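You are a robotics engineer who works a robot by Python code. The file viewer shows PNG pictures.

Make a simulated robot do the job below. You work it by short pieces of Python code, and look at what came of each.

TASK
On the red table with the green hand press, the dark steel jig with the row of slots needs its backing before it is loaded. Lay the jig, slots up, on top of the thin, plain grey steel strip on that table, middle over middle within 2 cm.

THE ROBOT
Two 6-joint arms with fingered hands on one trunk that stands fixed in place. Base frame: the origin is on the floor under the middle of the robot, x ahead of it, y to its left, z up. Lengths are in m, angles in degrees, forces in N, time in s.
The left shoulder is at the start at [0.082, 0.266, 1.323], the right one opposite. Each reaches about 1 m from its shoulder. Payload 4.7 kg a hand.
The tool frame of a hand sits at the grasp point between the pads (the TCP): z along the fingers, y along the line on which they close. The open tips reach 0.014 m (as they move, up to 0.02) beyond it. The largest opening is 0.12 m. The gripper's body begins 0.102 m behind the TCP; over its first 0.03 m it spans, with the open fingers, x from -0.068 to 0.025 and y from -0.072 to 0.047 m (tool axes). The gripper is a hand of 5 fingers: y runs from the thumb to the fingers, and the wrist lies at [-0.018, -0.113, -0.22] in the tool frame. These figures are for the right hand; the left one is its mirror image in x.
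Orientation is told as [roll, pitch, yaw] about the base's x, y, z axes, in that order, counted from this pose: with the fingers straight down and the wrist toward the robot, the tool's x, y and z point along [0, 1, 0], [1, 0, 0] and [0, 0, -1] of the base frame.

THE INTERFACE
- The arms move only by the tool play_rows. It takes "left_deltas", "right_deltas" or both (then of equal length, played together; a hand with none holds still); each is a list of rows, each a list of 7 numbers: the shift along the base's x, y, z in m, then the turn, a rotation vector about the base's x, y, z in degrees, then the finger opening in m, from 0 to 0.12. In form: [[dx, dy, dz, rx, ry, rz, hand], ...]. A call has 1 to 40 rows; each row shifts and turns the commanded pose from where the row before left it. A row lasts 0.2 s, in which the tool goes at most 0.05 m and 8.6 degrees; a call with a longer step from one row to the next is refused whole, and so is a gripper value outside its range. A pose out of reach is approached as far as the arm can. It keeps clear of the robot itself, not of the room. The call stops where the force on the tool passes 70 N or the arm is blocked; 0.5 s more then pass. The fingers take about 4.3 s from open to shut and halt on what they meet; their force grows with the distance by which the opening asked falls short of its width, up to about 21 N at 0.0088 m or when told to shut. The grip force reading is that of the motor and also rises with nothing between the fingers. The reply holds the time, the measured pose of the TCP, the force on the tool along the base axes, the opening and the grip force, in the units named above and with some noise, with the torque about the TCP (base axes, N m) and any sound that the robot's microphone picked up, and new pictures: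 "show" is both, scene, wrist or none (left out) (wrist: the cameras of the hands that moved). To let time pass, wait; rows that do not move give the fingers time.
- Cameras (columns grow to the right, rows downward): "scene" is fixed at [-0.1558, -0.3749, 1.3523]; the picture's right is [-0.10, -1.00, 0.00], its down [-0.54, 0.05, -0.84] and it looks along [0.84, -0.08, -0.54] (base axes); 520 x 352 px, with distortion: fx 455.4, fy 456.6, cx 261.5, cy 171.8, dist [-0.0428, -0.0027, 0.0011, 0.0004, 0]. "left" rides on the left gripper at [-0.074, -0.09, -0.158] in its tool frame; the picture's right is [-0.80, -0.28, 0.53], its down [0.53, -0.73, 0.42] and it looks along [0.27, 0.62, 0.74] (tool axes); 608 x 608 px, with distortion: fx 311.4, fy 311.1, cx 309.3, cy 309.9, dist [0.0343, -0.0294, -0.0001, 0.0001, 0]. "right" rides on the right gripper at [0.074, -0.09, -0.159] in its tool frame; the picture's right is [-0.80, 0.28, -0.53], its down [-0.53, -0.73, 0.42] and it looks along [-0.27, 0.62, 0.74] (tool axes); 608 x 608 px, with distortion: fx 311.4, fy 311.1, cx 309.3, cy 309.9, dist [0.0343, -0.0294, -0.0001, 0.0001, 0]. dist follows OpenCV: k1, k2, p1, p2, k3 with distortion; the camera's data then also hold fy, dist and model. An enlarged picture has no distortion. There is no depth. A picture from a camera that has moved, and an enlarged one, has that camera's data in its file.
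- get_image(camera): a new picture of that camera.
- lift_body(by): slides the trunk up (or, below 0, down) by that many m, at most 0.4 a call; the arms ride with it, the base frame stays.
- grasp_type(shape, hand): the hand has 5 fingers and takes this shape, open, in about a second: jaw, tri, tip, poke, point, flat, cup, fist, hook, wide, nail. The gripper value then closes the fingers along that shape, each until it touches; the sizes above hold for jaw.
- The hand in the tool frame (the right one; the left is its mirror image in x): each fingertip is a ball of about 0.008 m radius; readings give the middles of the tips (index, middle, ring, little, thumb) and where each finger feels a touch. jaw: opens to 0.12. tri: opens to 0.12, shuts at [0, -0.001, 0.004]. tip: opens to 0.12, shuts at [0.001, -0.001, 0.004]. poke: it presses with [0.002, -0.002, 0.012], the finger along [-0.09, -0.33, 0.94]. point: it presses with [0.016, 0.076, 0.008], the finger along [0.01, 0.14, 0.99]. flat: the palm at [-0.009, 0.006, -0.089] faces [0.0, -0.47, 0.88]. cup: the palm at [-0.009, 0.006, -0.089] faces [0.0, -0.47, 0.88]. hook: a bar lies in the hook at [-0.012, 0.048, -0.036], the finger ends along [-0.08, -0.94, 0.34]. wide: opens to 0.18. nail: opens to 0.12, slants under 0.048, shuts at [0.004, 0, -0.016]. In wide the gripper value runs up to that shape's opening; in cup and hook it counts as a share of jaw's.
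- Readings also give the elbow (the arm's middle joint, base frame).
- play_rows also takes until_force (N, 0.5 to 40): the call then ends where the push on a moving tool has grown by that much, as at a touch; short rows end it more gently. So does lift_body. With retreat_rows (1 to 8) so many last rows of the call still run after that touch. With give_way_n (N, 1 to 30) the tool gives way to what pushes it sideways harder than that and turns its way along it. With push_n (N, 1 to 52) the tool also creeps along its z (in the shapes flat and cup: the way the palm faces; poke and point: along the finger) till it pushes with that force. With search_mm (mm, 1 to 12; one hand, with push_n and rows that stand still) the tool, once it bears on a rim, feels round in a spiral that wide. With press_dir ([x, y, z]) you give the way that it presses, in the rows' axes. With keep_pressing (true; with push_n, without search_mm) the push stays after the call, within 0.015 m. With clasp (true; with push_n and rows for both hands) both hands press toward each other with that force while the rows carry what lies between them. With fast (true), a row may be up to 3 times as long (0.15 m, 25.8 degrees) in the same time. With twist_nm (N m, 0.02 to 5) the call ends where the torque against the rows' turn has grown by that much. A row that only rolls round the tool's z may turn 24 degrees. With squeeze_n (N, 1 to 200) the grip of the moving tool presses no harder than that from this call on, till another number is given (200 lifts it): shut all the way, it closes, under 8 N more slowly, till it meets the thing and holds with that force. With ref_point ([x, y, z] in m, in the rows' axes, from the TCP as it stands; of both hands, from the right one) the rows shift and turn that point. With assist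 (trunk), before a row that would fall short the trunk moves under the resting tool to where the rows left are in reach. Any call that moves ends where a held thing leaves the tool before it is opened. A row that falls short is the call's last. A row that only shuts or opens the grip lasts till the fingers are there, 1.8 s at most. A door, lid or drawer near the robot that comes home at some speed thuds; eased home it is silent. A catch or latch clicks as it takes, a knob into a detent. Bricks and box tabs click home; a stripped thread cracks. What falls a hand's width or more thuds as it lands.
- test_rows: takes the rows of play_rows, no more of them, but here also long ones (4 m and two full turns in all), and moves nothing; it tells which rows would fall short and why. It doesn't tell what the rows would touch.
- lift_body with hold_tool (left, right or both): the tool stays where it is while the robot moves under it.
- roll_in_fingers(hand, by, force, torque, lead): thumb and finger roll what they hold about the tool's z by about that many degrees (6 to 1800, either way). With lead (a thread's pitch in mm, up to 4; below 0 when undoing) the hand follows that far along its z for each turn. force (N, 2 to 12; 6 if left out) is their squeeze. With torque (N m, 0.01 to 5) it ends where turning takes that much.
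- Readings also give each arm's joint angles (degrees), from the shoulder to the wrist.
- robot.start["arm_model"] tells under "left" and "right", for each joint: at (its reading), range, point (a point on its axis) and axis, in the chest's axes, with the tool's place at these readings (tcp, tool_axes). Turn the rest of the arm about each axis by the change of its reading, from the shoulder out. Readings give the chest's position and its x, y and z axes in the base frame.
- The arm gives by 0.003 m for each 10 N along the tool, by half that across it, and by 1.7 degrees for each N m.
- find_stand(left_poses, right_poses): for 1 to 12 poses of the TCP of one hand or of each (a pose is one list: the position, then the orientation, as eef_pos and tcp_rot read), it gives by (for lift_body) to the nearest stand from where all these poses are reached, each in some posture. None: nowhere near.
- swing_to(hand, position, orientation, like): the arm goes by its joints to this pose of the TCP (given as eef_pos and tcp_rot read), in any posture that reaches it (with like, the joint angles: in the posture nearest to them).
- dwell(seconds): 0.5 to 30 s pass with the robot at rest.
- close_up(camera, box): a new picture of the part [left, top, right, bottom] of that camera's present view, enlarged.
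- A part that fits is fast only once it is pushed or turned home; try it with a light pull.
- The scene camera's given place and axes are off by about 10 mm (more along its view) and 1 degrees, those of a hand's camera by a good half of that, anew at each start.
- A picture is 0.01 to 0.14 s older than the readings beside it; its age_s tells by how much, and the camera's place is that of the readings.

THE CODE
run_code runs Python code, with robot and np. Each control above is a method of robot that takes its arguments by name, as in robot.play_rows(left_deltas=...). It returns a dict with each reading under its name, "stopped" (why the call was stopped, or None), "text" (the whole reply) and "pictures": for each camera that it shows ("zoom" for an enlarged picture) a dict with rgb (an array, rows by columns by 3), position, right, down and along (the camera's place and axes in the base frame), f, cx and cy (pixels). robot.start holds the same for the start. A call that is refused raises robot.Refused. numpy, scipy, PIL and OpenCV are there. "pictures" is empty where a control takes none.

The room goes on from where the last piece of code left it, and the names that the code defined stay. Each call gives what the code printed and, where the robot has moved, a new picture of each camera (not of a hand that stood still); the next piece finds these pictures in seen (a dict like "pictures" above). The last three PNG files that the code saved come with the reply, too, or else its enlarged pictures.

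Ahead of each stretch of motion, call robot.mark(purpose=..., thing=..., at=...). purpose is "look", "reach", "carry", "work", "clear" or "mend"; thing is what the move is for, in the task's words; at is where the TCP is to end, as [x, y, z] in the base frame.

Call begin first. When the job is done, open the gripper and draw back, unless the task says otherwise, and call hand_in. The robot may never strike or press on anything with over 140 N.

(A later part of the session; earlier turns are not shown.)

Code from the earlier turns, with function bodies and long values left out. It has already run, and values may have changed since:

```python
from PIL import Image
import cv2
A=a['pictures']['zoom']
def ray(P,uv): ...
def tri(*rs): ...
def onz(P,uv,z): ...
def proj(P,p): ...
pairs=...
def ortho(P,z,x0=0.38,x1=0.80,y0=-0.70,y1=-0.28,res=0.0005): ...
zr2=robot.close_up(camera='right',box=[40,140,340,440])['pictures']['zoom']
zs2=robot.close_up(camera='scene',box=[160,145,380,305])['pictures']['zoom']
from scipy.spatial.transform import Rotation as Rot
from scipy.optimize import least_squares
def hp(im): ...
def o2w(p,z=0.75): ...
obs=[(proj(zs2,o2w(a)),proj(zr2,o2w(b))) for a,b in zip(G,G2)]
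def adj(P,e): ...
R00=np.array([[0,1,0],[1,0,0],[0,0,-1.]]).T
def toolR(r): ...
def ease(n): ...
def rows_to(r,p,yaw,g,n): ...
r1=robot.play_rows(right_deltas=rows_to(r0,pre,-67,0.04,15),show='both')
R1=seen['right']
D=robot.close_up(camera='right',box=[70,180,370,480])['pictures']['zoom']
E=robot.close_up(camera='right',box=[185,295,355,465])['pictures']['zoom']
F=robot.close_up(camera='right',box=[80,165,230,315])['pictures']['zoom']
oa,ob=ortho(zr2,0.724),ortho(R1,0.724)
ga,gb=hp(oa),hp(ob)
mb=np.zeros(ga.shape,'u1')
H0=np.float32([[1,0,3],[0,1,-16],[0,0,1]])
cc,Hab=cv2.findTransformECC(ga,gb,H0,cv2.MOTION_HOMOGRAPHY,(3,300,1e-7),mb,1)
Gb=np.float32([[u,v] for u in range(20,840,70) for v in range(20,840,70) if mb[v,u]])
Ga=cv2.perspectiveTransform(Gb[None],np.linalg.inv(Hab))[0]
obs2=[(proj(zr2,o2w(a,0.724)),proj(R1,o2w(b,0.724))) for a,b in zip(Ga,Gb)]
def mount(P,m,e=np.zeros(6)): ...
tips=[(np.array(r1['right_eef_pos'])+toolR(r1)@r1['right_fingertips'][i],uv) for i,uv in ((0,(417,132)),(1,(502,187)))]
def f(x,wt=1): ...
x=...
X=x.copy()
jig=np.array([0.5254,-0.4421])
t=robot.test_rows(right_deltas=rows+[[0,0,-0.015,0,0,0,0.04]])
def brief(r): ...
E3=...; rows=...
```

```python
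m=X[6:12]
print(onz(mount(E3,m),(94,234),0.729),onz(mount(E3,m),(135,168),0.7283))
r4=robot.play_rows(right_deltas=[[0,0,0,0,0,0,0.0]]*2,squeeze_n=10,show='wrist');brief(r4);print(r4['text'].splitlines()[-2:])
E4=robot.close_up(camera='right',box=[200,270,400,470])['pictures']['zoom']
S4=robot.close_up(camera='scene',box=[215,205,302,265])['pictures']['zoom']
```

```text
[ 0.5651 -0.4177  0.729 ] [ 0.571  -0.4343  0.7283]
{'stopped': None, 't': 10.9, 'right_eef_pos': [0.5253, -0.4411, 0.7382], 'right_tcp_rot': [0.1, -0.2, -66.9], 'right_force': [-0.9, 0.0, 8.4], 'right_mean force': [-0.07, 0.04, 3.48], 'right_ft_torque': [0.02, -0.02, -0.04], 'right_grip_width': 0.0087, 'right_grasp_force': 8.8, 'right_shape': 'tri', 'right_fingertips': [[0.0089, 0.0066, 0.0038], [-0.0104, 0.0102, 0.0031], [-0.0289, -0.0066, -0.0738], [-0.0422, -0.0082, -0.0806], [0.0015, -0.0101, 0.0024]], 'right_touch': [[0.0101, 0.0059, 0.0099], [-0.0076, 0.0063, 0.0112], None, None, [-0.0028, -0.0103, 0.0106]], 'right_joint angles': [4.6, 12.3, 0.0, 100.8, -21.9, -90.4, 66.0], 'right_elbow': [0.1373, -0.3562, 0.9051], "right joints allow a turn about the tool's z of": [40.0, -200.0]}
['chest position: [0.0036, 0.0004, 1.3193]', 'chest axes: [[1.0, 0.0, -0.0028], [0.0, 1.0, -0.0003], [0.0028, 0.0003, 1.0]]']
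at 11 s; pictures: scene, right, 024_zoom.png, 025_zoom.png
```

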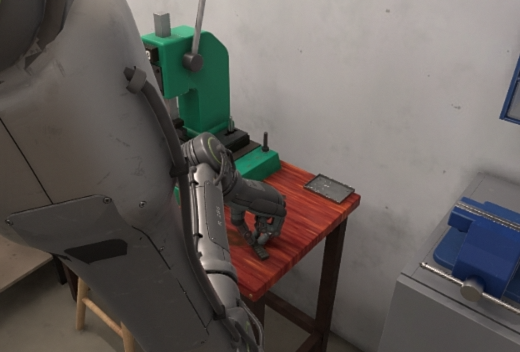

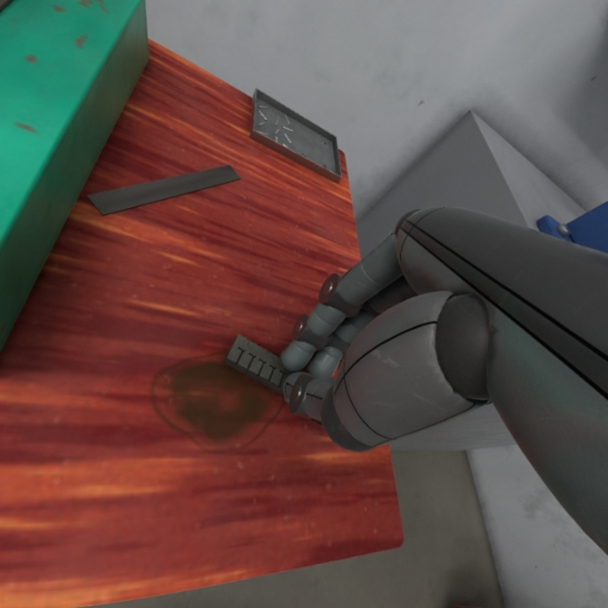

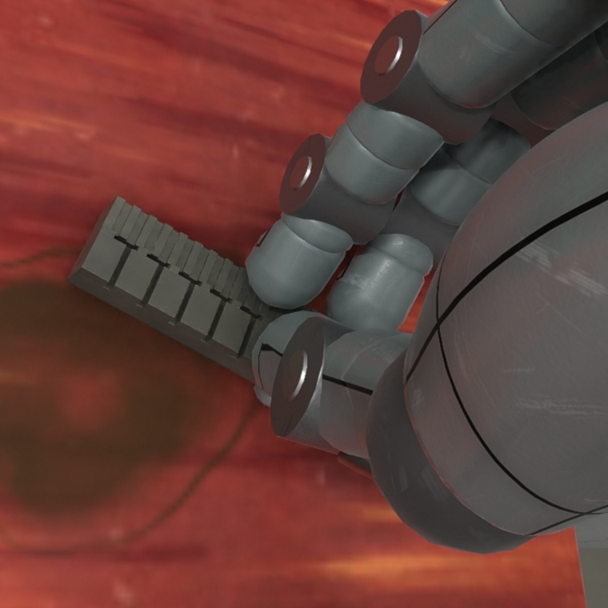

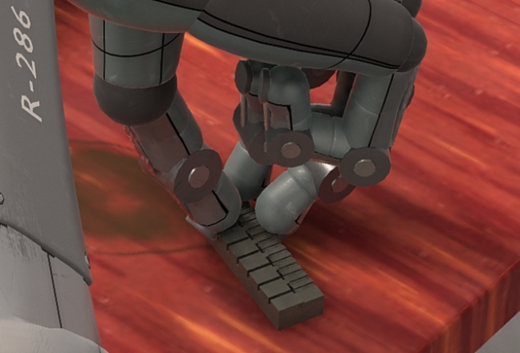

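```python
print(onz(mount(E4,m),(80,265),0.729),onz(mount(E4,m),(118,195),0.7283))
robot.mark(purpose='mend',thing='dark steel jig with the row of slots',at=[0.5254,-0.4415,0.75])
r5=robot.play_rows(right_deltas=[[0,0,0.008,0,0,0,0.012],[0,0,0.012,0,0,0,0.02]]);brief(r5)
r5=robot.grasp_type(shape='nail',hand='right');brief(r5)
r6=robot.play_rows(right_deltas=[[0,0,-0.005*k,0,0,0,0.030] for k in np.diff(ease(15))],show='wrist');brief(r6)
E6=robot.close_up(camera='right',box=[200,270,400,470])['pictures']['zoom']
S6=robot.close_up(camera='scene',box=[215,205,302,265])['pictures']['zoom']
```

```text
[ 0.5616 -0.4138  0.729 ] [ 0.5683 -0.4299  0.7283]
{'stopped': None, 't': 12.0, 'right_eef_pos': [0.5243, -0.441, 0.7562], 'right_tcp_rot': [0.0, -0.1, -66.9], 'right_force': [0.2, -0.3, 0.0], 'right_ft_torque': [0.0, -0.04, 0.01], 'right_grip_width': 0.0202, 'right_grasp_force': 0.1, 'right_shape': 'tri', 'right_fingertips': [[0.0099, 0.0176, 0.0047], [-0.0103, 0.0189, 0.0042], [-0.0287, -0.0083, -0.0654], [-0.0427, -0.0101, -0.0738], [-0.0008, -0.0196, 0.0039]], 'right_joint angles': [4.8, 13.0, 0.0, 103.5, -21.2, -93.2, 65.0], 'right_elbow': [0.1403, -0.3621, 0.9075], "right joints allow a turn about the tool's z of": [40.0, -190.0]}
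{'stopped': None, 't': 12.9, 'right_eef_pos': [0.5242, -0.4412, 0.7565], 'right_tcp_rot': [0.0, -0.1, -66.9], 'right_force': [0.4, 0.2, 0.1], 'right_ft_torque': [-0.02, -0.02, 0.01], 'right_grip_width': 0.1183, 'right_grasp_force': 0.0, 'right_shape': 'nail', 'right_fingertips': [[0.0017, 0.0686, 0.0033], [-0.0108, -0.0041, -0.0529], [-0.0287, -0.0083, -0.0654], [-0.0427, -0.0101, -0.0738], [0.0003, -0.0688, 0.0028]], 'right_joint angles': [4.8, 13.0, 0.0, 103.5, -21.2, -93.3, 65.0], 'right_elbow': [0.1403, -0.3621, 0.9075]}
{'stopped': None, 't': 18.1, 'right_eef_pos': [0.5255, -0.4399, 0.7501], 'right_tcp_rot': [0.0, -0.1, -66.9], 'right_force': [-0.2, -0.6, 0.0], 'right_ft_torque': [-0.01, 0.05, 0.01], 'right_grip_width': 0.0314, 'right_grasp_force': 0.0, 'right_shape': 'nail', 'right_fingertips': [[0.0033, 0.0238, -0.0157], [-0.0103, -0.0052, -0.0558], [-0.0287, -0.0083, -0.0654], [-0.0432, -0.0103, -0.0733], [0.0017, -0.0251, -0.0163]], 'right_joint angles': [4.8, 12.7, 0.0, 102.7, -21.5, -92.4, 65.2], 'right_elbow': [0.1381, -0.3613, 0.907], "right joints allow a turn about the tool's z of": [40.0, -190.0]}
at 18 s; pictures: scene, right, 030_zoom.png, 031_zoom.png
```

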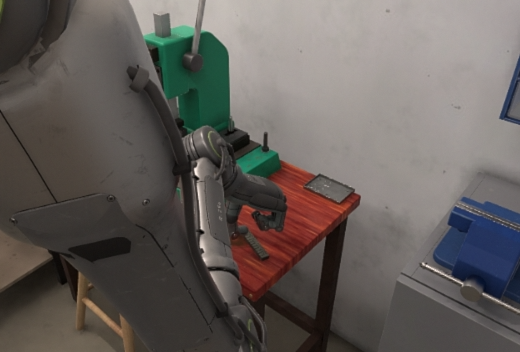

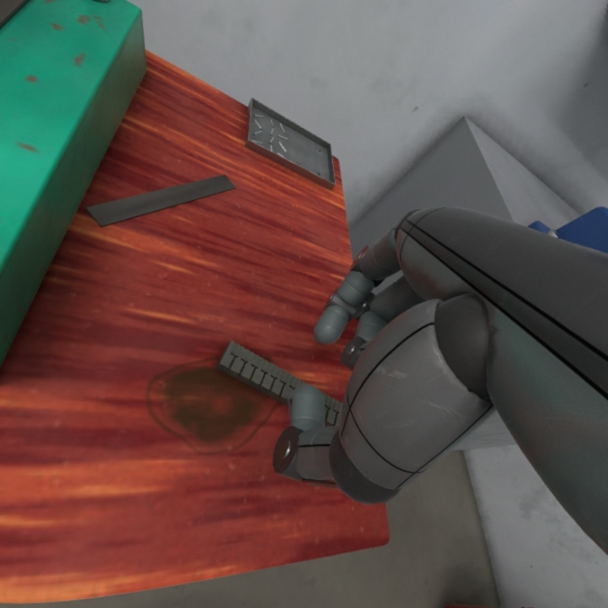

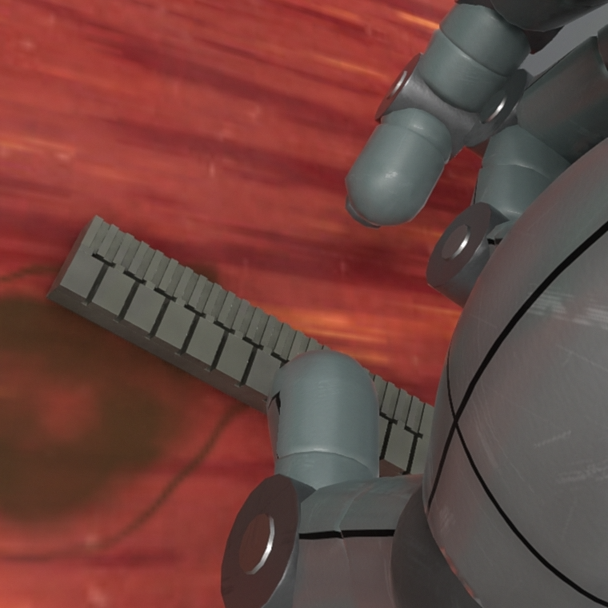

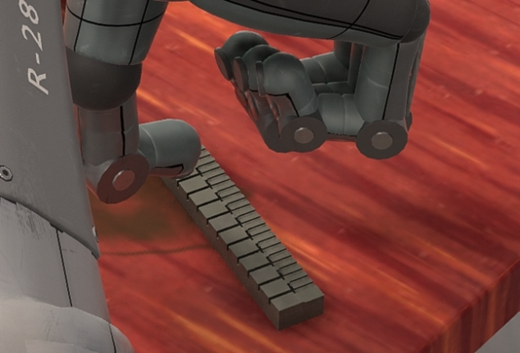

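```python
def grid(P,z,c,h=0.07,res=0.0002,pts=()):
    im=ortho(P,z,c[0]-h,c[0]+h,c[1]-h,c[1]+h,res).copy()[:int(2*h/res)-1,:int(2*h/res)-1].copy()
    for p in pts:
        cv2.drawMarker(im,(int(round((c[1]+h-p[1])/res)),int(round((c[0]+h-p[0])/res))),(0,255,255),cv2.MARKER_CROSS,12,1)
    return im
fl,fr=onz(mount(E6,m),(60,282),0.729),onz(mount(E6,m),(96,214),0.7283)
nl,nr=onz(adj(S6,X[:6]),(278,310),0.729),onz(adj(S6,X[:6]),(324,295),0.7283)
print(fl,fr,nl,nr,(fl+fr+nl+nr)/4)
R6=seen['right']
print('strip',[onz(mount(R6,m),u,0.7212) for u in ((87,208),(101,225),(226,175),(235,188))])
tp=[np.array(r6['right_eef_pos'])+toolR(r6)@r6['right_fingertips'][i] for i in (0,4)];print(tp,np.mean(tp,0))
pts=tp+[np.mean(tp,0)]
Image.fromarray(np.hstack([grid(mount(E6,m),0.7287,jig,pts=pts),grid(adj(S6,X[:6]),0.7287,jig,pts=pts)])).save('o.png')
```

```text
[ 0.5615 -0.4132  0.729 ] [ 0.5683 -0.429   0.7283] [ 0.4783 -0.4491  0.729 ] [ 0.4849 -0.4649  0.7283] [ 0.5233 -0.439   0.7287]
strip [array([ 0.6865, -0.4132,  0.7212]), array([ 0.6731, -0.4133,  0.7212]), array([ 0.6878, -0.5279,  0.7212]), array([ 0.6739, -0.5265,  0.7212])]
[array([ 0.5379, -0.4605,  0.7658]), array([ 0.5172, -0.4161,  0.7664])] [ 0.5275 -0.4383  0.7661]
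at 18 s; pictures: o.png
```

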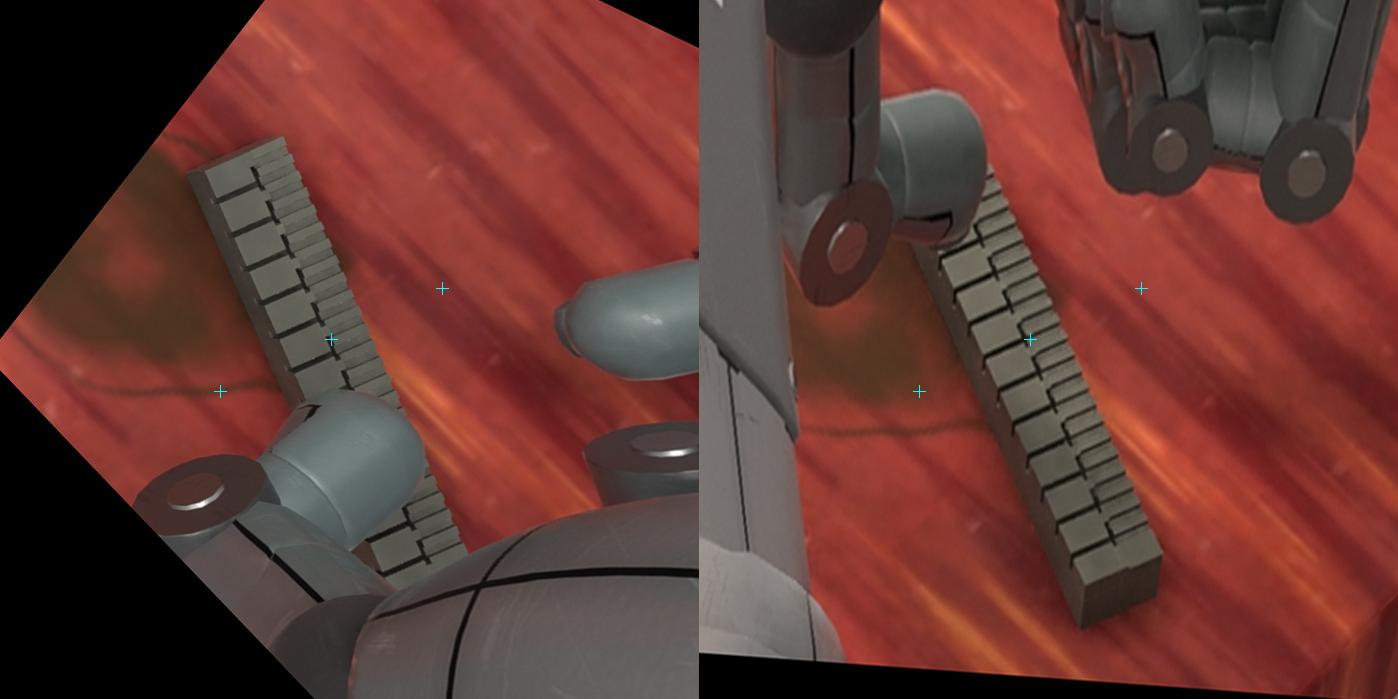

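```python
robot.mark(purpose='reach',thing='dark steel jig with the row of slots',at=[0.520,-0.4403,0.715])
rows=rows_to(r6,[0.520,-0.4406,0.7195],-66.8,0.030,6)+[[0,0,-0.0015,0,0,0,0.030]]*7
r7=robot.play_rows(right_deltas=rows,until_force=3,show='wrist');brief(r7)
E7=robot.close_up(camera='right',box=[200,270,400,470])['pictures']['zoom']
S7=robot.close_up(camera='scene',box=[215,205,302,265])['pictures']['zoom']
tp=[np.array(r7['right_eef_pos'])+toolR(r7)@r7['right_fingertips'][i] for i in (0,4)];print(tp,np.mean(tp,0))
```

```text
{'stopped': "stopped in row 13 (right hand): the force on the tool changed by as much as was asked; the commanded pose now lies on the row's line, as far along as the tool got", 't': 21.6, 'right_eef_pos': [0.5214, -0.4424, 0.7131], 'right_tcp_rot': [0.1, -0.2, -66.9], 'right_force': [0.1, -0.4, 2.2], 'right_ft_torque': [-0.06, -0.05, -0.03], 'right_grip_width': 0.0295, 'right_grasp_force': 0.1, 'right_shape': 'nail', 'right_fingertips': [[0.0018, 0.024, -0.0155], [-0.0103, -0.0052, -0.0558], [-0.0287, -0.0083, -0.0654], [-0.0432, -0.0103, -0.0733], [0.0022, -0.0236, -0.0168]], 'right_touch': [[0.0071, 0.0186, -0.0061], None, None, None, None], 'right_joint angles': [3.5, 11.7, 0.0, 97.9, -22.6, -86.5, 67.3], 'right_elbow': [0.1274, -0.3525, 0.9045], "right joints allow a turn about the tool's z of": [50.0, -210.0]}
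[array([ 0.5324, -0.4637,  0.7287]), array([ 0.5141, -0.4198,  0.7298])] [ 0.5233 -0.4418  0.7293]
at 22 s; pictures: scene, right, 034_zoom.png, 035_zoom.png
```

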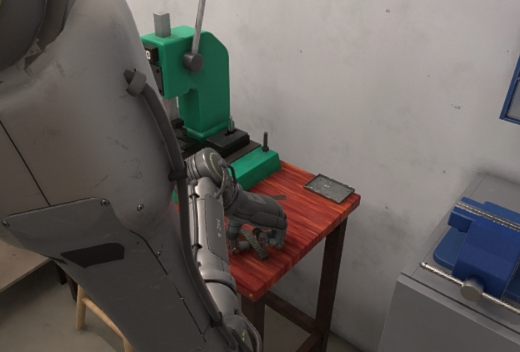

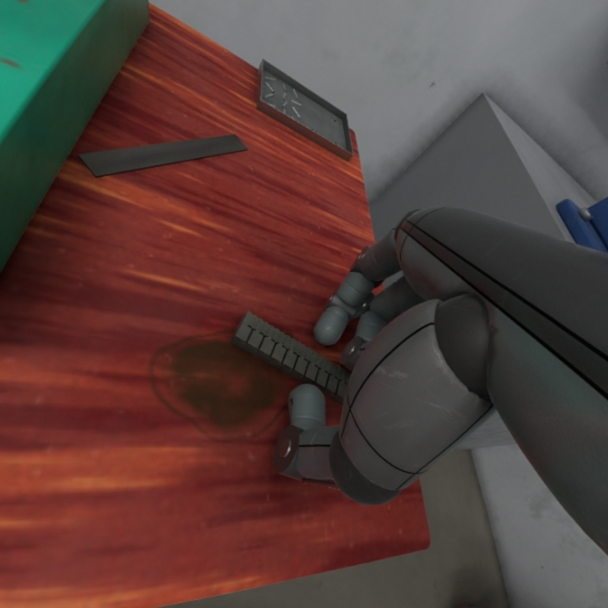

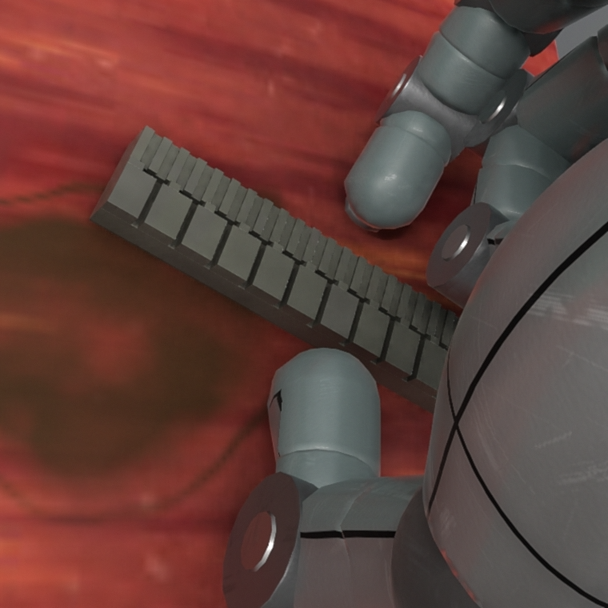

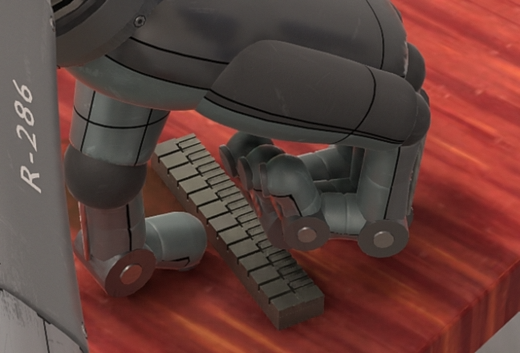

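```python
r8=robot.play_rows(right_deltas=[[0,0,0,0,0,0,0.0]]*2,squeeze_n=6,push_n=3,show='wrist');brief(r8);print(r8['text'].splitlines()[-2:])
E8=robot.close_up(camera='right',box=[200,270,400,470])['pictures']['zoom']
S8=robot.close_up(camera='scene',box=[215,205,302,265])['pictures']['zoom']
```

```text
{'stopped': None, 't': 23.8, 'right_eef_pos': [0.5202, -0.4415, 0.7122], 'right_tcp_rot': [0.1, -0.2, -66.9], 'right_force': [-1.6, -0.4, 3.1], 'right_mean force': [-1.35, -0.12, 3.9], 'right_ft_torque': [-0.01, -0.07, -0.02], 'right_grip_width': 0.0126, 'right_grasp_force': 5.9, 'right_shape': 'nail', 'right_fingertips': [[0.004, 0.0137, -0.0151], [-0.0101, -0.0035, -0.0682], [-0.0312, -0.007, -0.0755], [-0.044, -0.0075, -0.0834], [0.0027, -0.0184, -0.017]], 'right_touch': [[0.0032, 0.0078, -0.0114], None, None, None, [0.0031, -0.01, -0.0158]], 'right_joint angles': [3.5, 11.7, 0.0, 97.7, -22.6, -86.4, 67.4], 'right_elbow': [0.1274, -0.3525, 0.9045], "right joints allow a turn about the tool's z of": [50.0, -210.0]}
['chest position: [0.0038, -0.0002, 1.3199]', 'chest axes: [[1.0, -0.0001, -0.0032], [0.0001, 1.0, 0.0], [0.0032, 0.0, 1.0]]']
at 24 s; pictures: scene, right, 038_zoom.png, 039_zoom.png
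```

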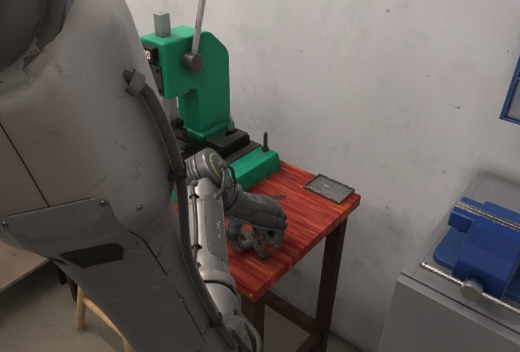

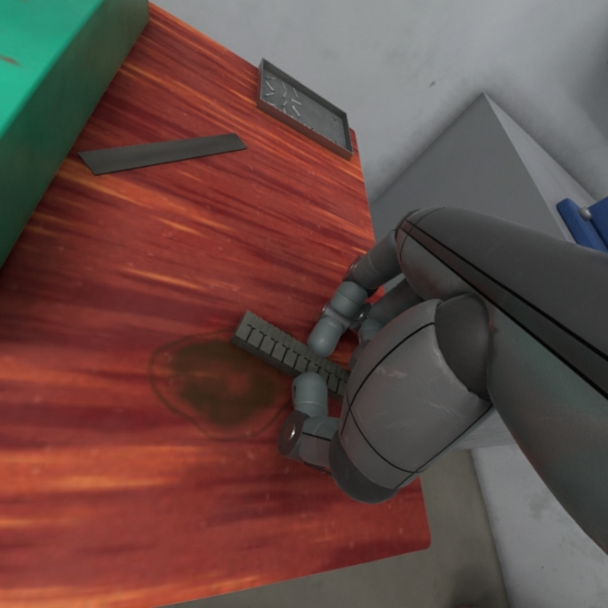

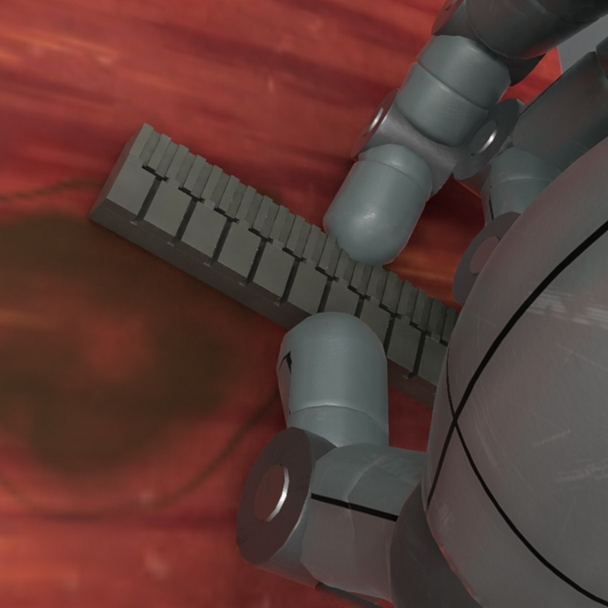

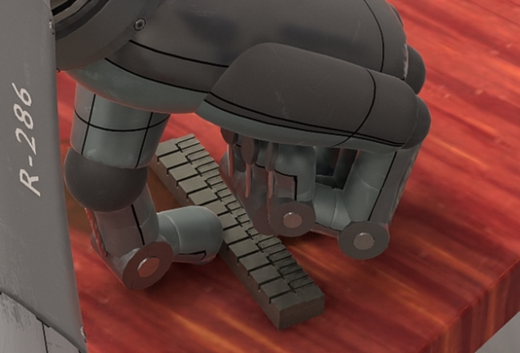

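```python
robot.mark(purpose='carry',thing='dark steel jig with the row of slots',at=[0.682,-0.472,0.7135])
r9=robot.play_rows(right_deltas=[[0,0,dz,0,0,0,0.0] for dz in (0.005,0.008,0.008,0.008)],show='wrist');brief(r9)
E9=robot.close_up(camera='right',box=[200,270,400,470])['pictures']['zoom']
S9=robot.close_up(camera='scene',box=[215,195,302,255])['pictures']['zoom']
```

```text
{'stopped': 'stopped in row 4 (right hand): the held thing left the tool; the commanded pose is now the measured one', 't': 25.3, 'right_eef_pos': [0.5199, -0.4424, 0.7404], 'right_tcp_rot': [0.0, -0.1, -66.9], 'right_force': [0.1, -0.4, 0.2], 'right_ft_torque': [0.03, 0.03, 0.01], 'right_grip_width': 0.0029, 'right_grasp_force': 0.0, 'right_shape': 'nail', 'right_fingertips': [[0.0052, 0.0077, -0.0156], [-0.0096, -0.0047, -0.06], [-0.0294, -0.0076, -0.0677], [-0.0429, -0.0102, -0.0761], [0.0028, -0.0119, -0.0166]], 'right_joint angles': [3.9, 12.5, 0.0, 102.1, -21.7, -91.0, 65.7], 'right_elbow': [0.1317, -0.36, 0.9062], "right joints allow a turn about the tool's z of": [40.0, -190.0]}
at 25 s; pictures: scene, right, 042_zoom.png, 043_zoom.png
```

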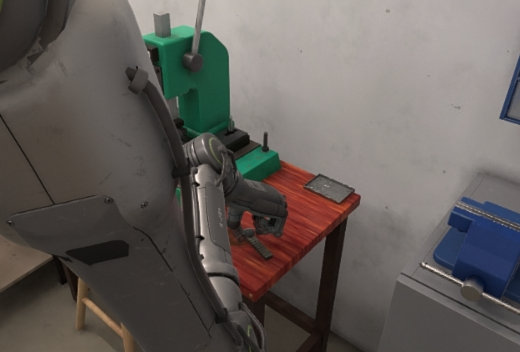

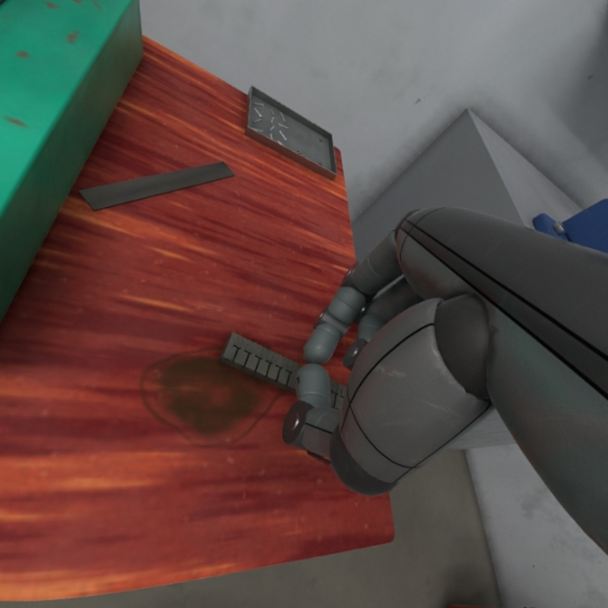

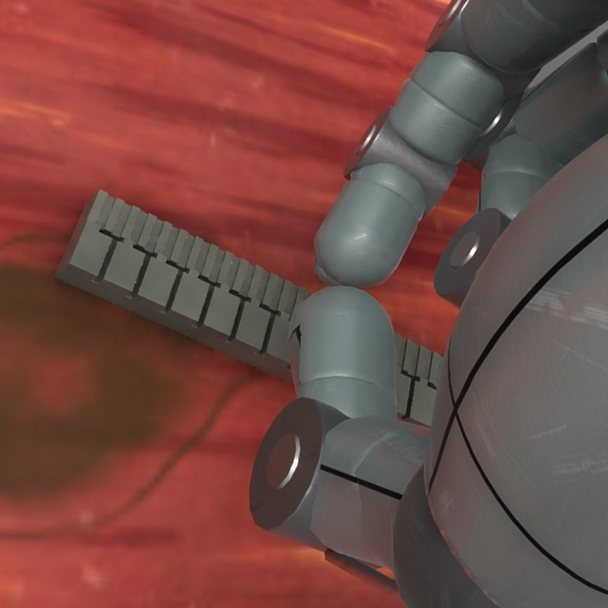

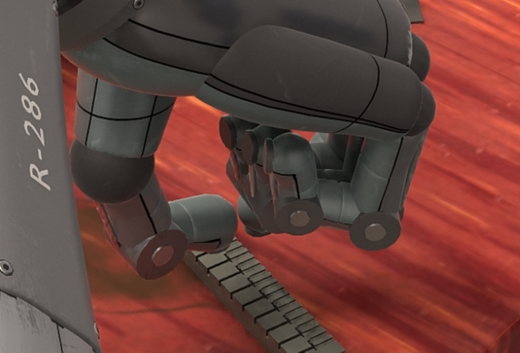

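```python
S9b=robot.close_up(camera='scene',box=[215,208,302,268])['pictures']['zoom']
def up(P,box,k): 
    return cv2.resize(P['rgb'][box[1]:box[3],box[0]:box[2]],None,fx=k,fy=k,interpolation=cv2.INTER_CUBIC)
def gam(im): return (255*(im/255.)**0.65).astype('u1')
Image.fromarray(gam(np.hstack([up(S7,(90,170,340,345),3),up(S8,(90,170,340,345),3)]))).save('a.png')
Image.fromarray(gam(np.hstack([up(E7,(230,130,480,460),3),up(E8,(230,130,480,460),3)]))).save('b.png')
Image.fromarray(gam(up(S9b,(100,90,400,350),4))).save('c.png')
print(S9b['f'],E8['f'])
```

```text
2681.6 950.2
at 25 s; pictures: a.png, b.png, c.png
```

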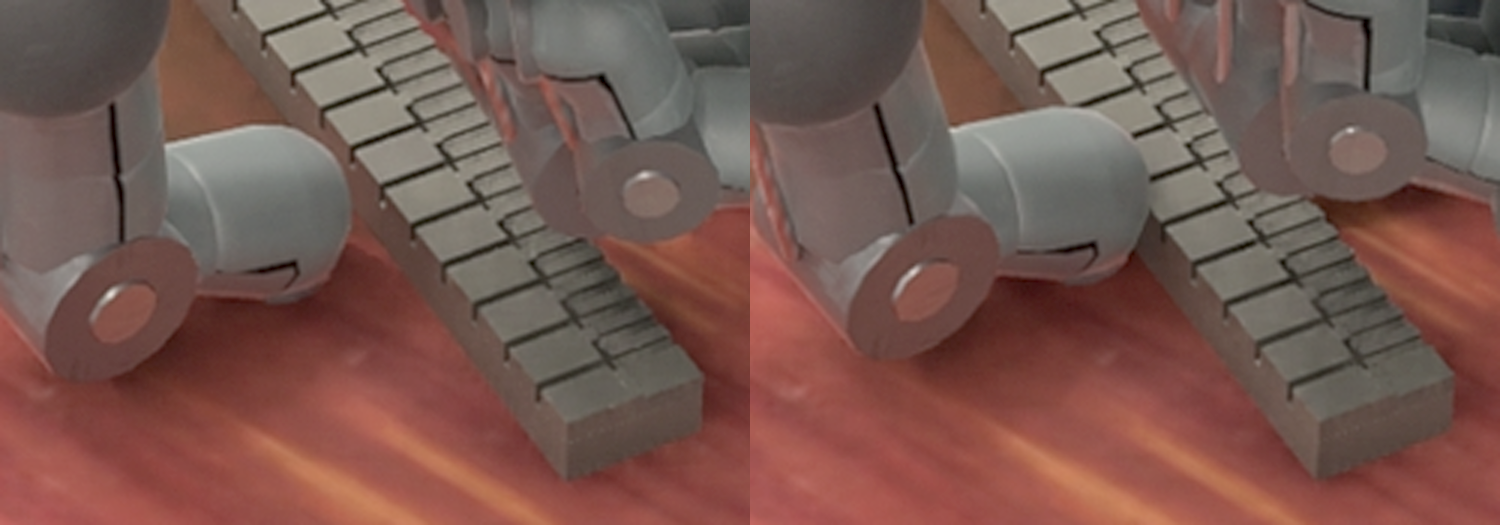

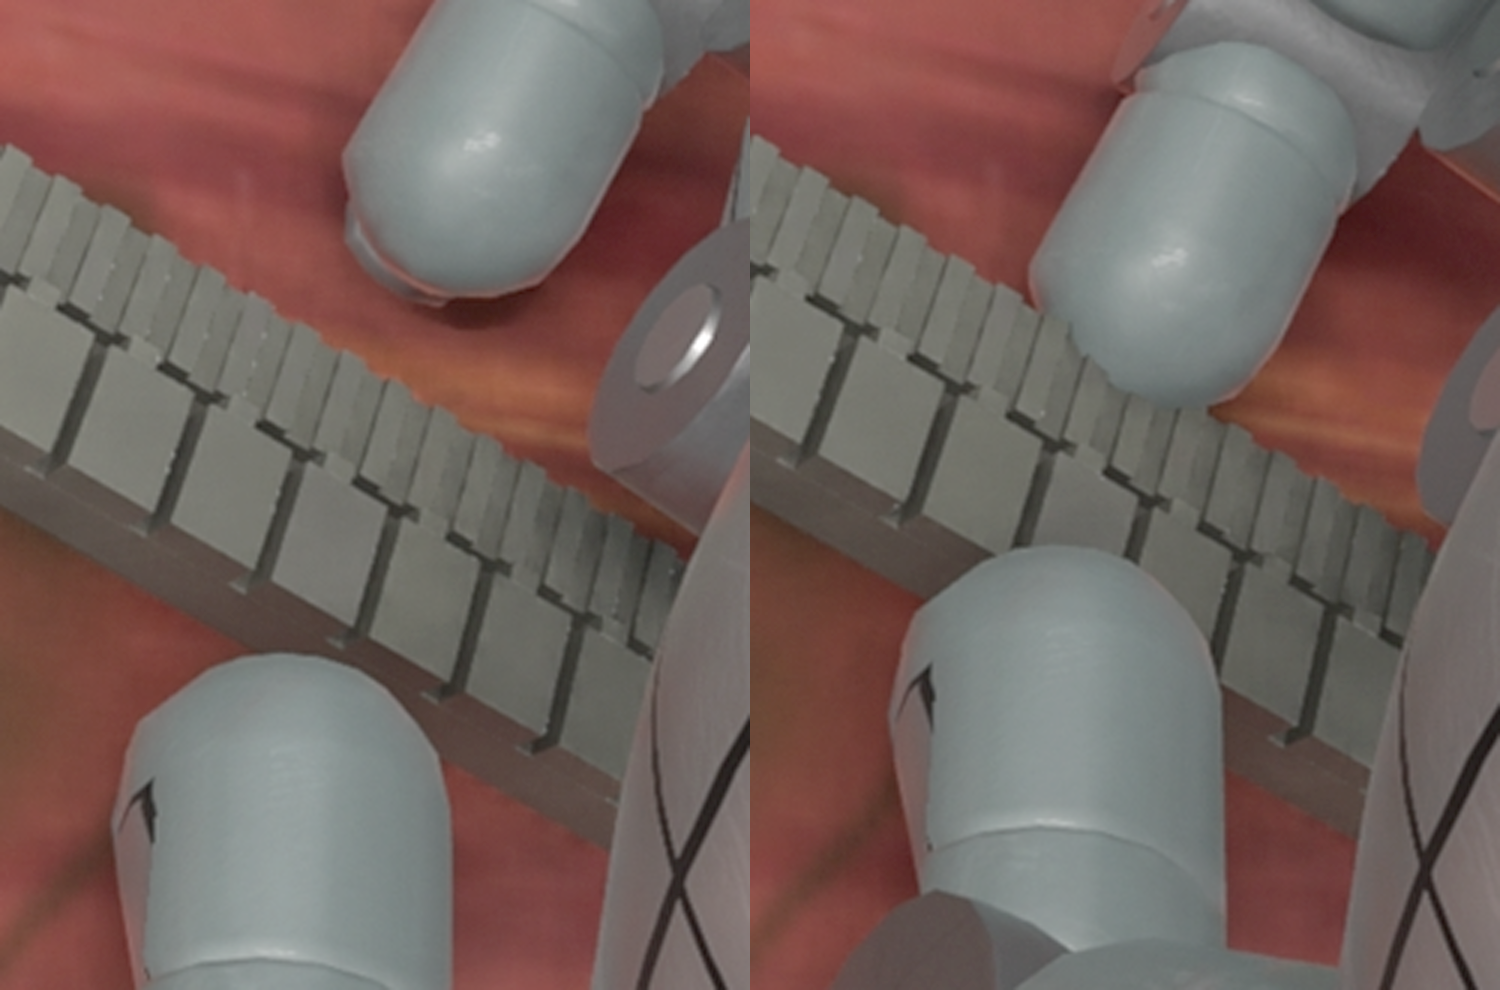

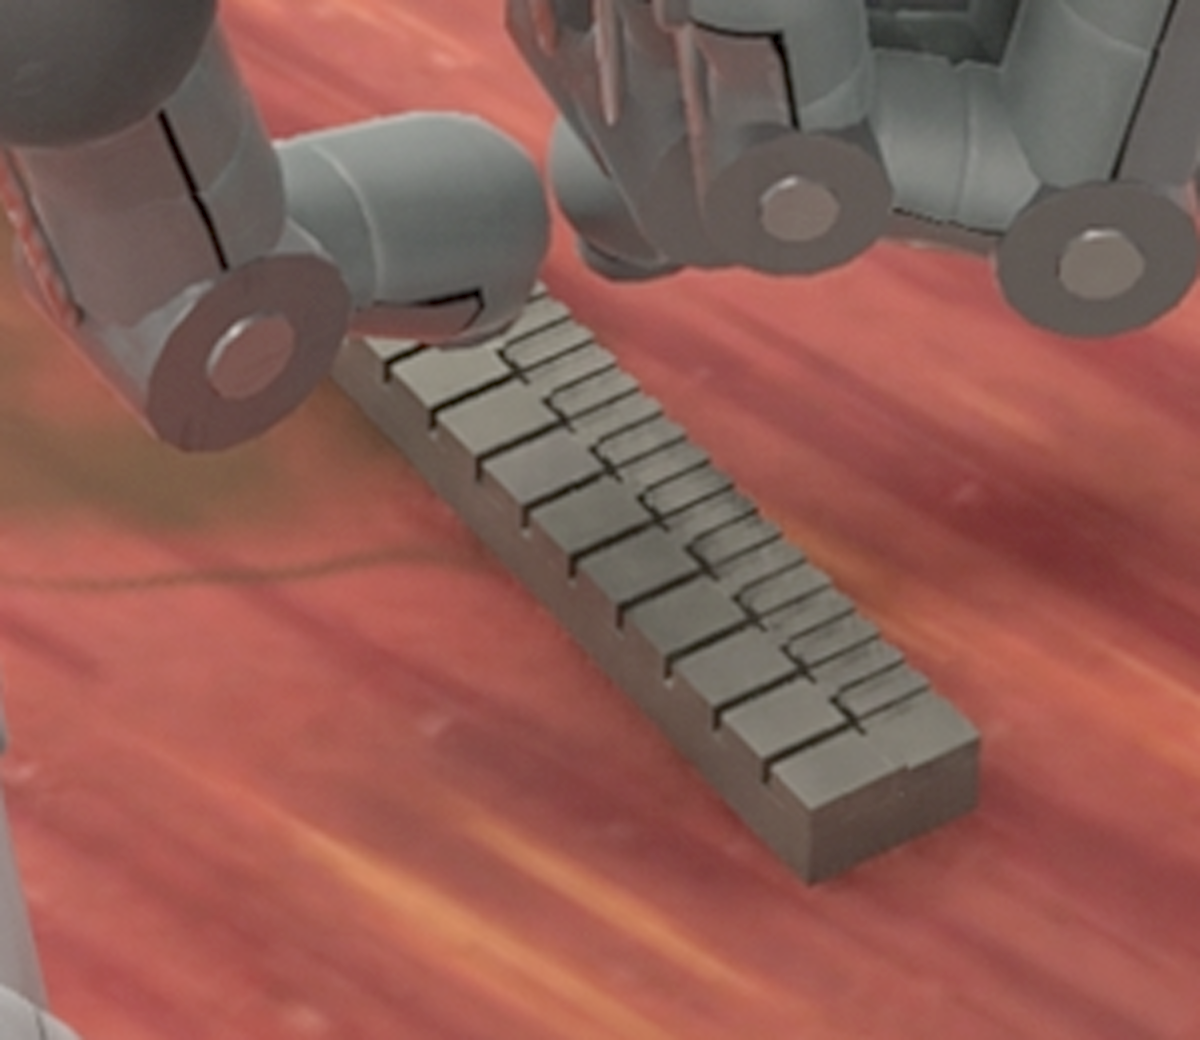

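```python
fl,fr=onz(mount(E9,m),(69,263),0.7288),onz(mount(E9,m),(101,189),0.7281)
Sa=adj(S9b,X[:6])
nl,nr=onz(Sa,(100+813/4,90+809/4),0.7288),onz(Sa,(100+980/4,90+737/4),0.7281)
print(fl,fr,nl,nr,(fl+fr+nl+nr)/4)
a1,a2=onz(mount(E9,m),(101,189),0.7281),onz(mount(E9,m),(440,352),0.7281)
b1,b2=onz(Sa,(100+813/4,90+809/4),0.7288),onz(Sa,(100+387/4,90+363/4),0.7288)
for p,q in((a1,a2),(b2,b1),(fl,nl),(fr,nr)): print(np.degrees(np.arctan2(*(p-q)[[1,0]])),np.linalg.norm(p-q))
tp=[np.array(r9['right_eef_pos'])+toolR(r9)@r9['right_fingertips'][i] for i in (0,4)]
pts=tp+[np.mean(tp,0)];print(pts)
Image.fromarray(np.hstack([grid(mount(E9,m),0.7285,jig,pts=pts),grid(Sa,0.7285,jig,pts=pts)])).save('o.png')
```

```text
[ 0.5578 -0.4145  0.7288] [ 0.566  -0.4302  0.7281] [ 0.478  -0.4573  0.7288] [ 0.4861 -0.472   0.7281] [ 0.522  -0.4435  0.7285]
29.076098641991585 0.087519191153462
28.73962634298141 0.06438631059118032
28.194657908668695 0.09058801933046849
27.62335261607294 0.09026668972744707
[array([ 0.5277, -0.4474,  0.756 ]), array([ 0.5178, -0.4303,  0.757 ]), array([ 0.5227, -0.4389,  0.7565])]
at 25 s; pictures: o.png
```

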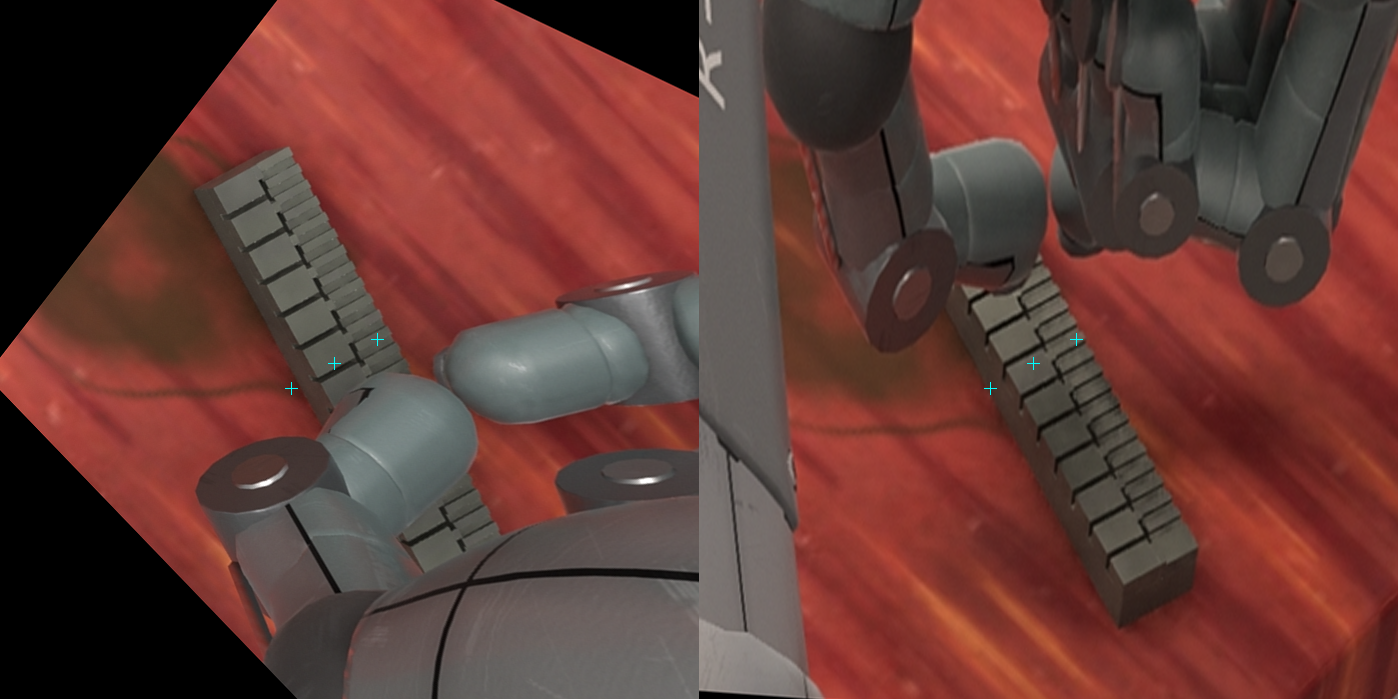

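```python
def rows_R(p0,R0_,p,Rg,g,n,w=None):
    d=np.array(p)-p0; rv=(Rg*R0_.inv()).as_rotvec(degrees=True)
    return [[*map(float,d*k),*map(float,rv*k),g] for k in (np.diff(ease(n)) if w is None else w)]
def Rof(r): return Rot.from_euler('xyz',r['right_tcp_rot'],degrees=True)
Rg=Rot.from_euler('xyz',[0,-1.7,-64],degrees=True)
print((Rg.as_matrix()@R00)@np.array([0,-0.03,0]))
robot.mark(purpose='mend',thing='dark steel jig with the row of slots',at=[0.5197,-0.446,0.712])
rows=rows_R(r9['right_eef_pos'],Rof(r9),[0.5197,-0.4458,0.728],Rg,0.029,6,w=[.05,.1,.15,.2,.25,.25])
rows+=[[0,0,dz,0,0,0,0.029] for dz in (-0.004,-0.004,-0.003,-0.002,-0.0015,-0.0015,-0.0015,-0.0015,-0.001)]
r10=robot.play_rows(right_deltas=rows,until_force=8,show='wrist');brief(r10)
E10=robot.close_up(camera='right',box=[250,290,390,430])['pictures']['zoom']
S10=robot.close_up(camera='scene',box=[215,208,302,268])['pictures']['zoom']
def tipsw(r): return np.array([np.array(r['right_eef_pos'])+toolR(r)@r['right_fingertips'][i] for i in (0,4)])
print(tipsw(r10),tipsw(r10).mean(0))
```

```text
[-0.0131  0.027  -0.0009]
{'stopped': "stopped in row 15 (right hand): the force on the tool changed by as much as was asked; the commanded pose now lies on the row's line, as far along as the tool got", 't': 29.0, 'right_eef_pos': [0.5209, -0.4452, 0.7144], 'right_tcp_rot': [0.4, -1.6, -63.9], 'right_force': [0.5, -1.2, 1.9], 'right_ft_torque': [0.04, 0.0, 0.02], 'right_grip_width': 0.0292, 'right_grasp_force': 0.0, 'right_shape': 'nail', 'right_fingertips': [[0.0035, 0.0234, -0.0147], [-0.0103, -0.0047, -0.0558], [-0.029, -0.0074, -0.066], [-0.0432, -0.0103, -0.0739], [0.0016, -0.0242, -0.0174]], 'right_touch': [[0.0065, 0.0184, -0.0063], None, None, None, [0.0021, -0.0246, -0.0073]], 'right_joint angles': [2.4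, 11.7, 0.0, 98.5, -23.0, -83.8, 65.1], 'right_elbow': [0.1193, -0.3542, 0.9034], "right joints allow a turn about the tool's z of": [60.0, -200.0]}
[[ 0.5341 -0.4643  0.7298]
 [ 0.5114 -0.4224  0.7311]] [ 0.5227 -0.4434  0.7304]
at 29 s; pictures: scene, right, 047_zoom.png, 048_zoom.png
```

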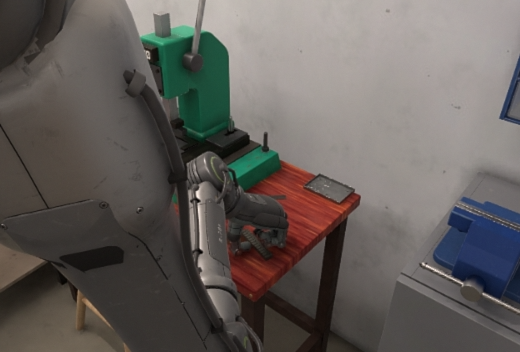

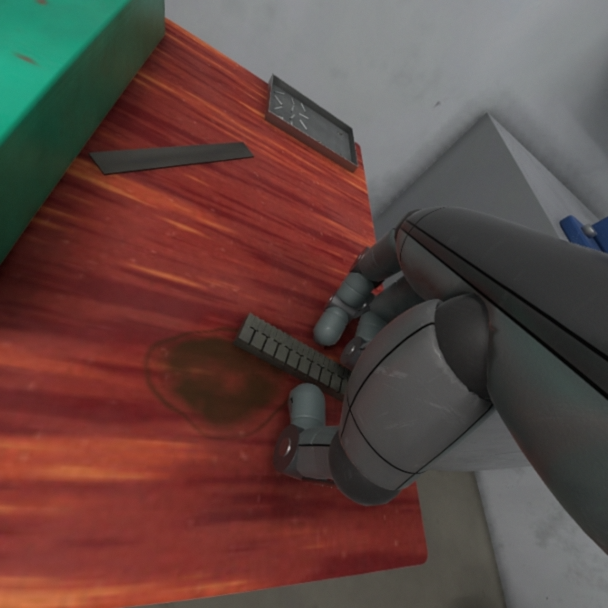

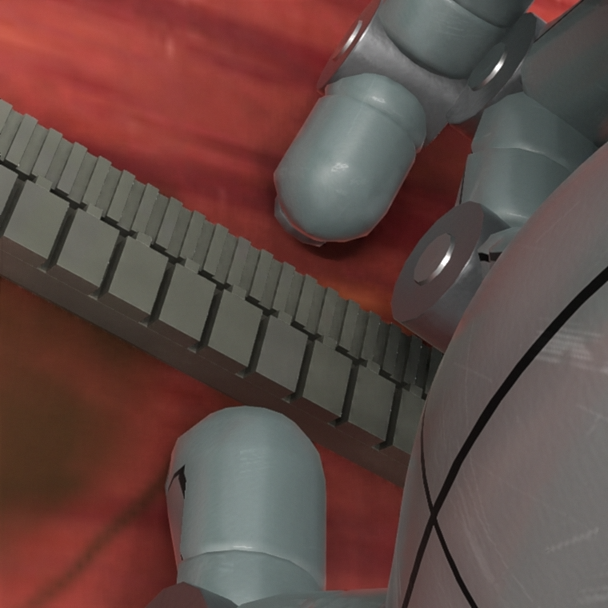

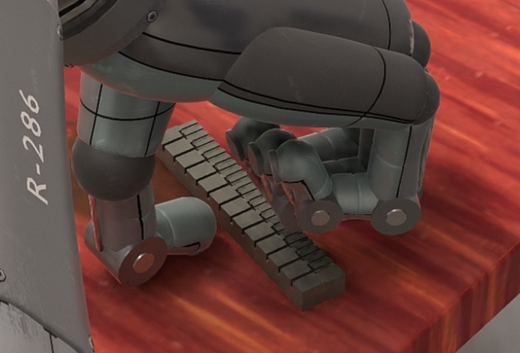

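```python
r11=robot.play_rows(right_deltas=[[0,0,0,0,0,0,0.029]]*3+[[0,0,0,0,0,0,0.0]]*3,squeeze_n=14,push_n=10,show='wrist');brief(r11)
E11=robot.close_up(camera='right',box=[250,290,390,430])['pictures']['zoom']
S11=robot.close_up(camera='scene',box=[215,208,302,268])['pictures']['zoom']
print(tipsw(r11),tipsw(r11).mean(0))
```

```text
{'stopped': None, 't': 31.7, 'right_eef_pos': [0.5202, -0.444, 0.7121], 'right_tcp_rot': [0.4, -1.6, -63.8], 'right_force': [-2.3, 0.8, 9.8], 'right_mean force': [-0.73, -0.13, 8.6], 'right_ft_torque': [0.07, 0.0, -0.04], 'right_grip_width': 0.0143, 'right_grasp_force': 14.1, 'right_shape': 'nail', 'right_fingertips': [[0.0044, 0.0131, -0.0162], [-0.0093, -0.0035, -0.0676], [-0.0293, -0.0073, -0.0758], [-0.0428, -0.0089, -0.0825], [0.0028, -0.0176, -0.0178]], 'right_touch': [[0.0017, 0.0083, -0.0108], None, None, None, [0.0029, -0.012, -0.0111]], 'right_joint angles': [2.5, 11.7, 0.0, 98.0, -23.1, -83.3, 65.4], 'right_elbow': [0.1193, -0.3542, 0.9034], "right joints allow a turn about the tool's z of": [60.0, -210.0]}
[[ 0.5296 -0.4535  0.7287]
 [ 0.5146 -0.4266  0.7294]] [ 0.5221 -0.44    0.7291]
at 32 s; pictures: scene, right, 051_zoom.png, 052_zoom.png
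```

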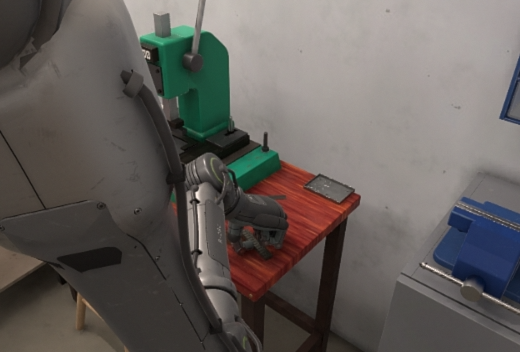

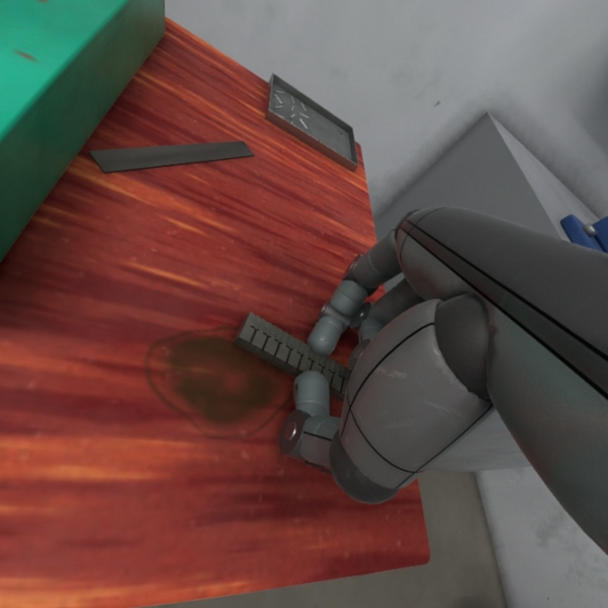

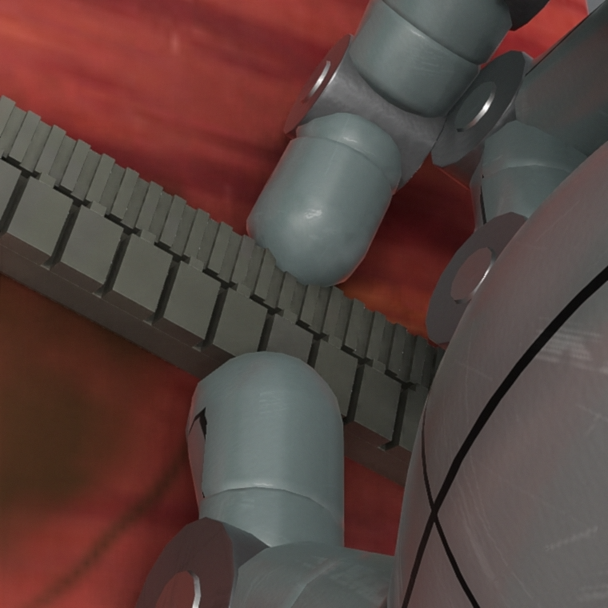

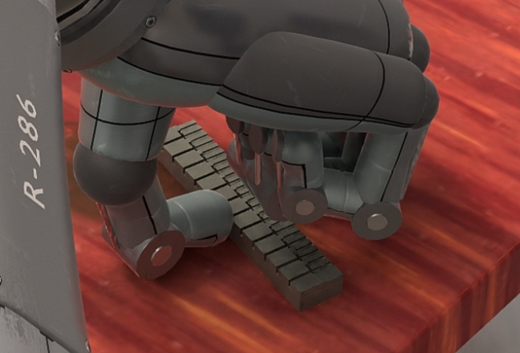

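```python
robot.mark(purpose='carry',thing='dark steel jig with the row of slots',at=[0.682,-0.472,0.7135])
r12=robot.play_rows(right_deltas=[[0,0,dz,0,0,0,0.0] for dz in (0.002,0.003,0.005,0.006,0.005)],show='wrist');brief(r12)
E12=robot.close_up(camera='right',box=[200,270,400,470])['pictures']['zoom']
S12=robot.close_up(camera='scene',box=[215,203,302,263])['pictures']['zoom']
print(tipsw(r12))
```

```text
{'stopped': None, 't': 33.3, 'right_eef_pos': [0.5203, -0.4458, 0.7285], 'right_tcp_rot': [0.2, -1.6, -63.9], 'right_force': [0.3, 0.8, -0.3], 'right_ft_torque': [0.01, 0.0, 0.03], 'right_grip_width': 0.0126, 'right_grasp_force': 14.9, 'right_shape': 'nail', 'right_fingertips': [[0.0039, 0.0145, -0.0145], [-0.01, -0.003, -0.0691], [-0.0301, -0.0064, -0.0781], [-0.0432, -0.0069, -0.0834], [0.0027, -0.016, -0.0171]], 'right_touch': [[0.0019, 0.0086, -0.0118], None, None, None, [0.0006, -0.0086, -0.0141]], 'right_joint angles': [2.6, 12.3, 0.0, 100.7, -22.4, -86.1, 64.3], 'right_elbow': [0.1214, -0.3595, 0.9034], "right joints allow a turn about the tool's z of": [50.0, -200.0]}
[[ 0.53   -0.4568  0.7434]
 [ 0.5154 -0.4298  0.7452]]
at 33 s; pictures: scene, right, 055_zoom.png, 056_zoom.png
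```

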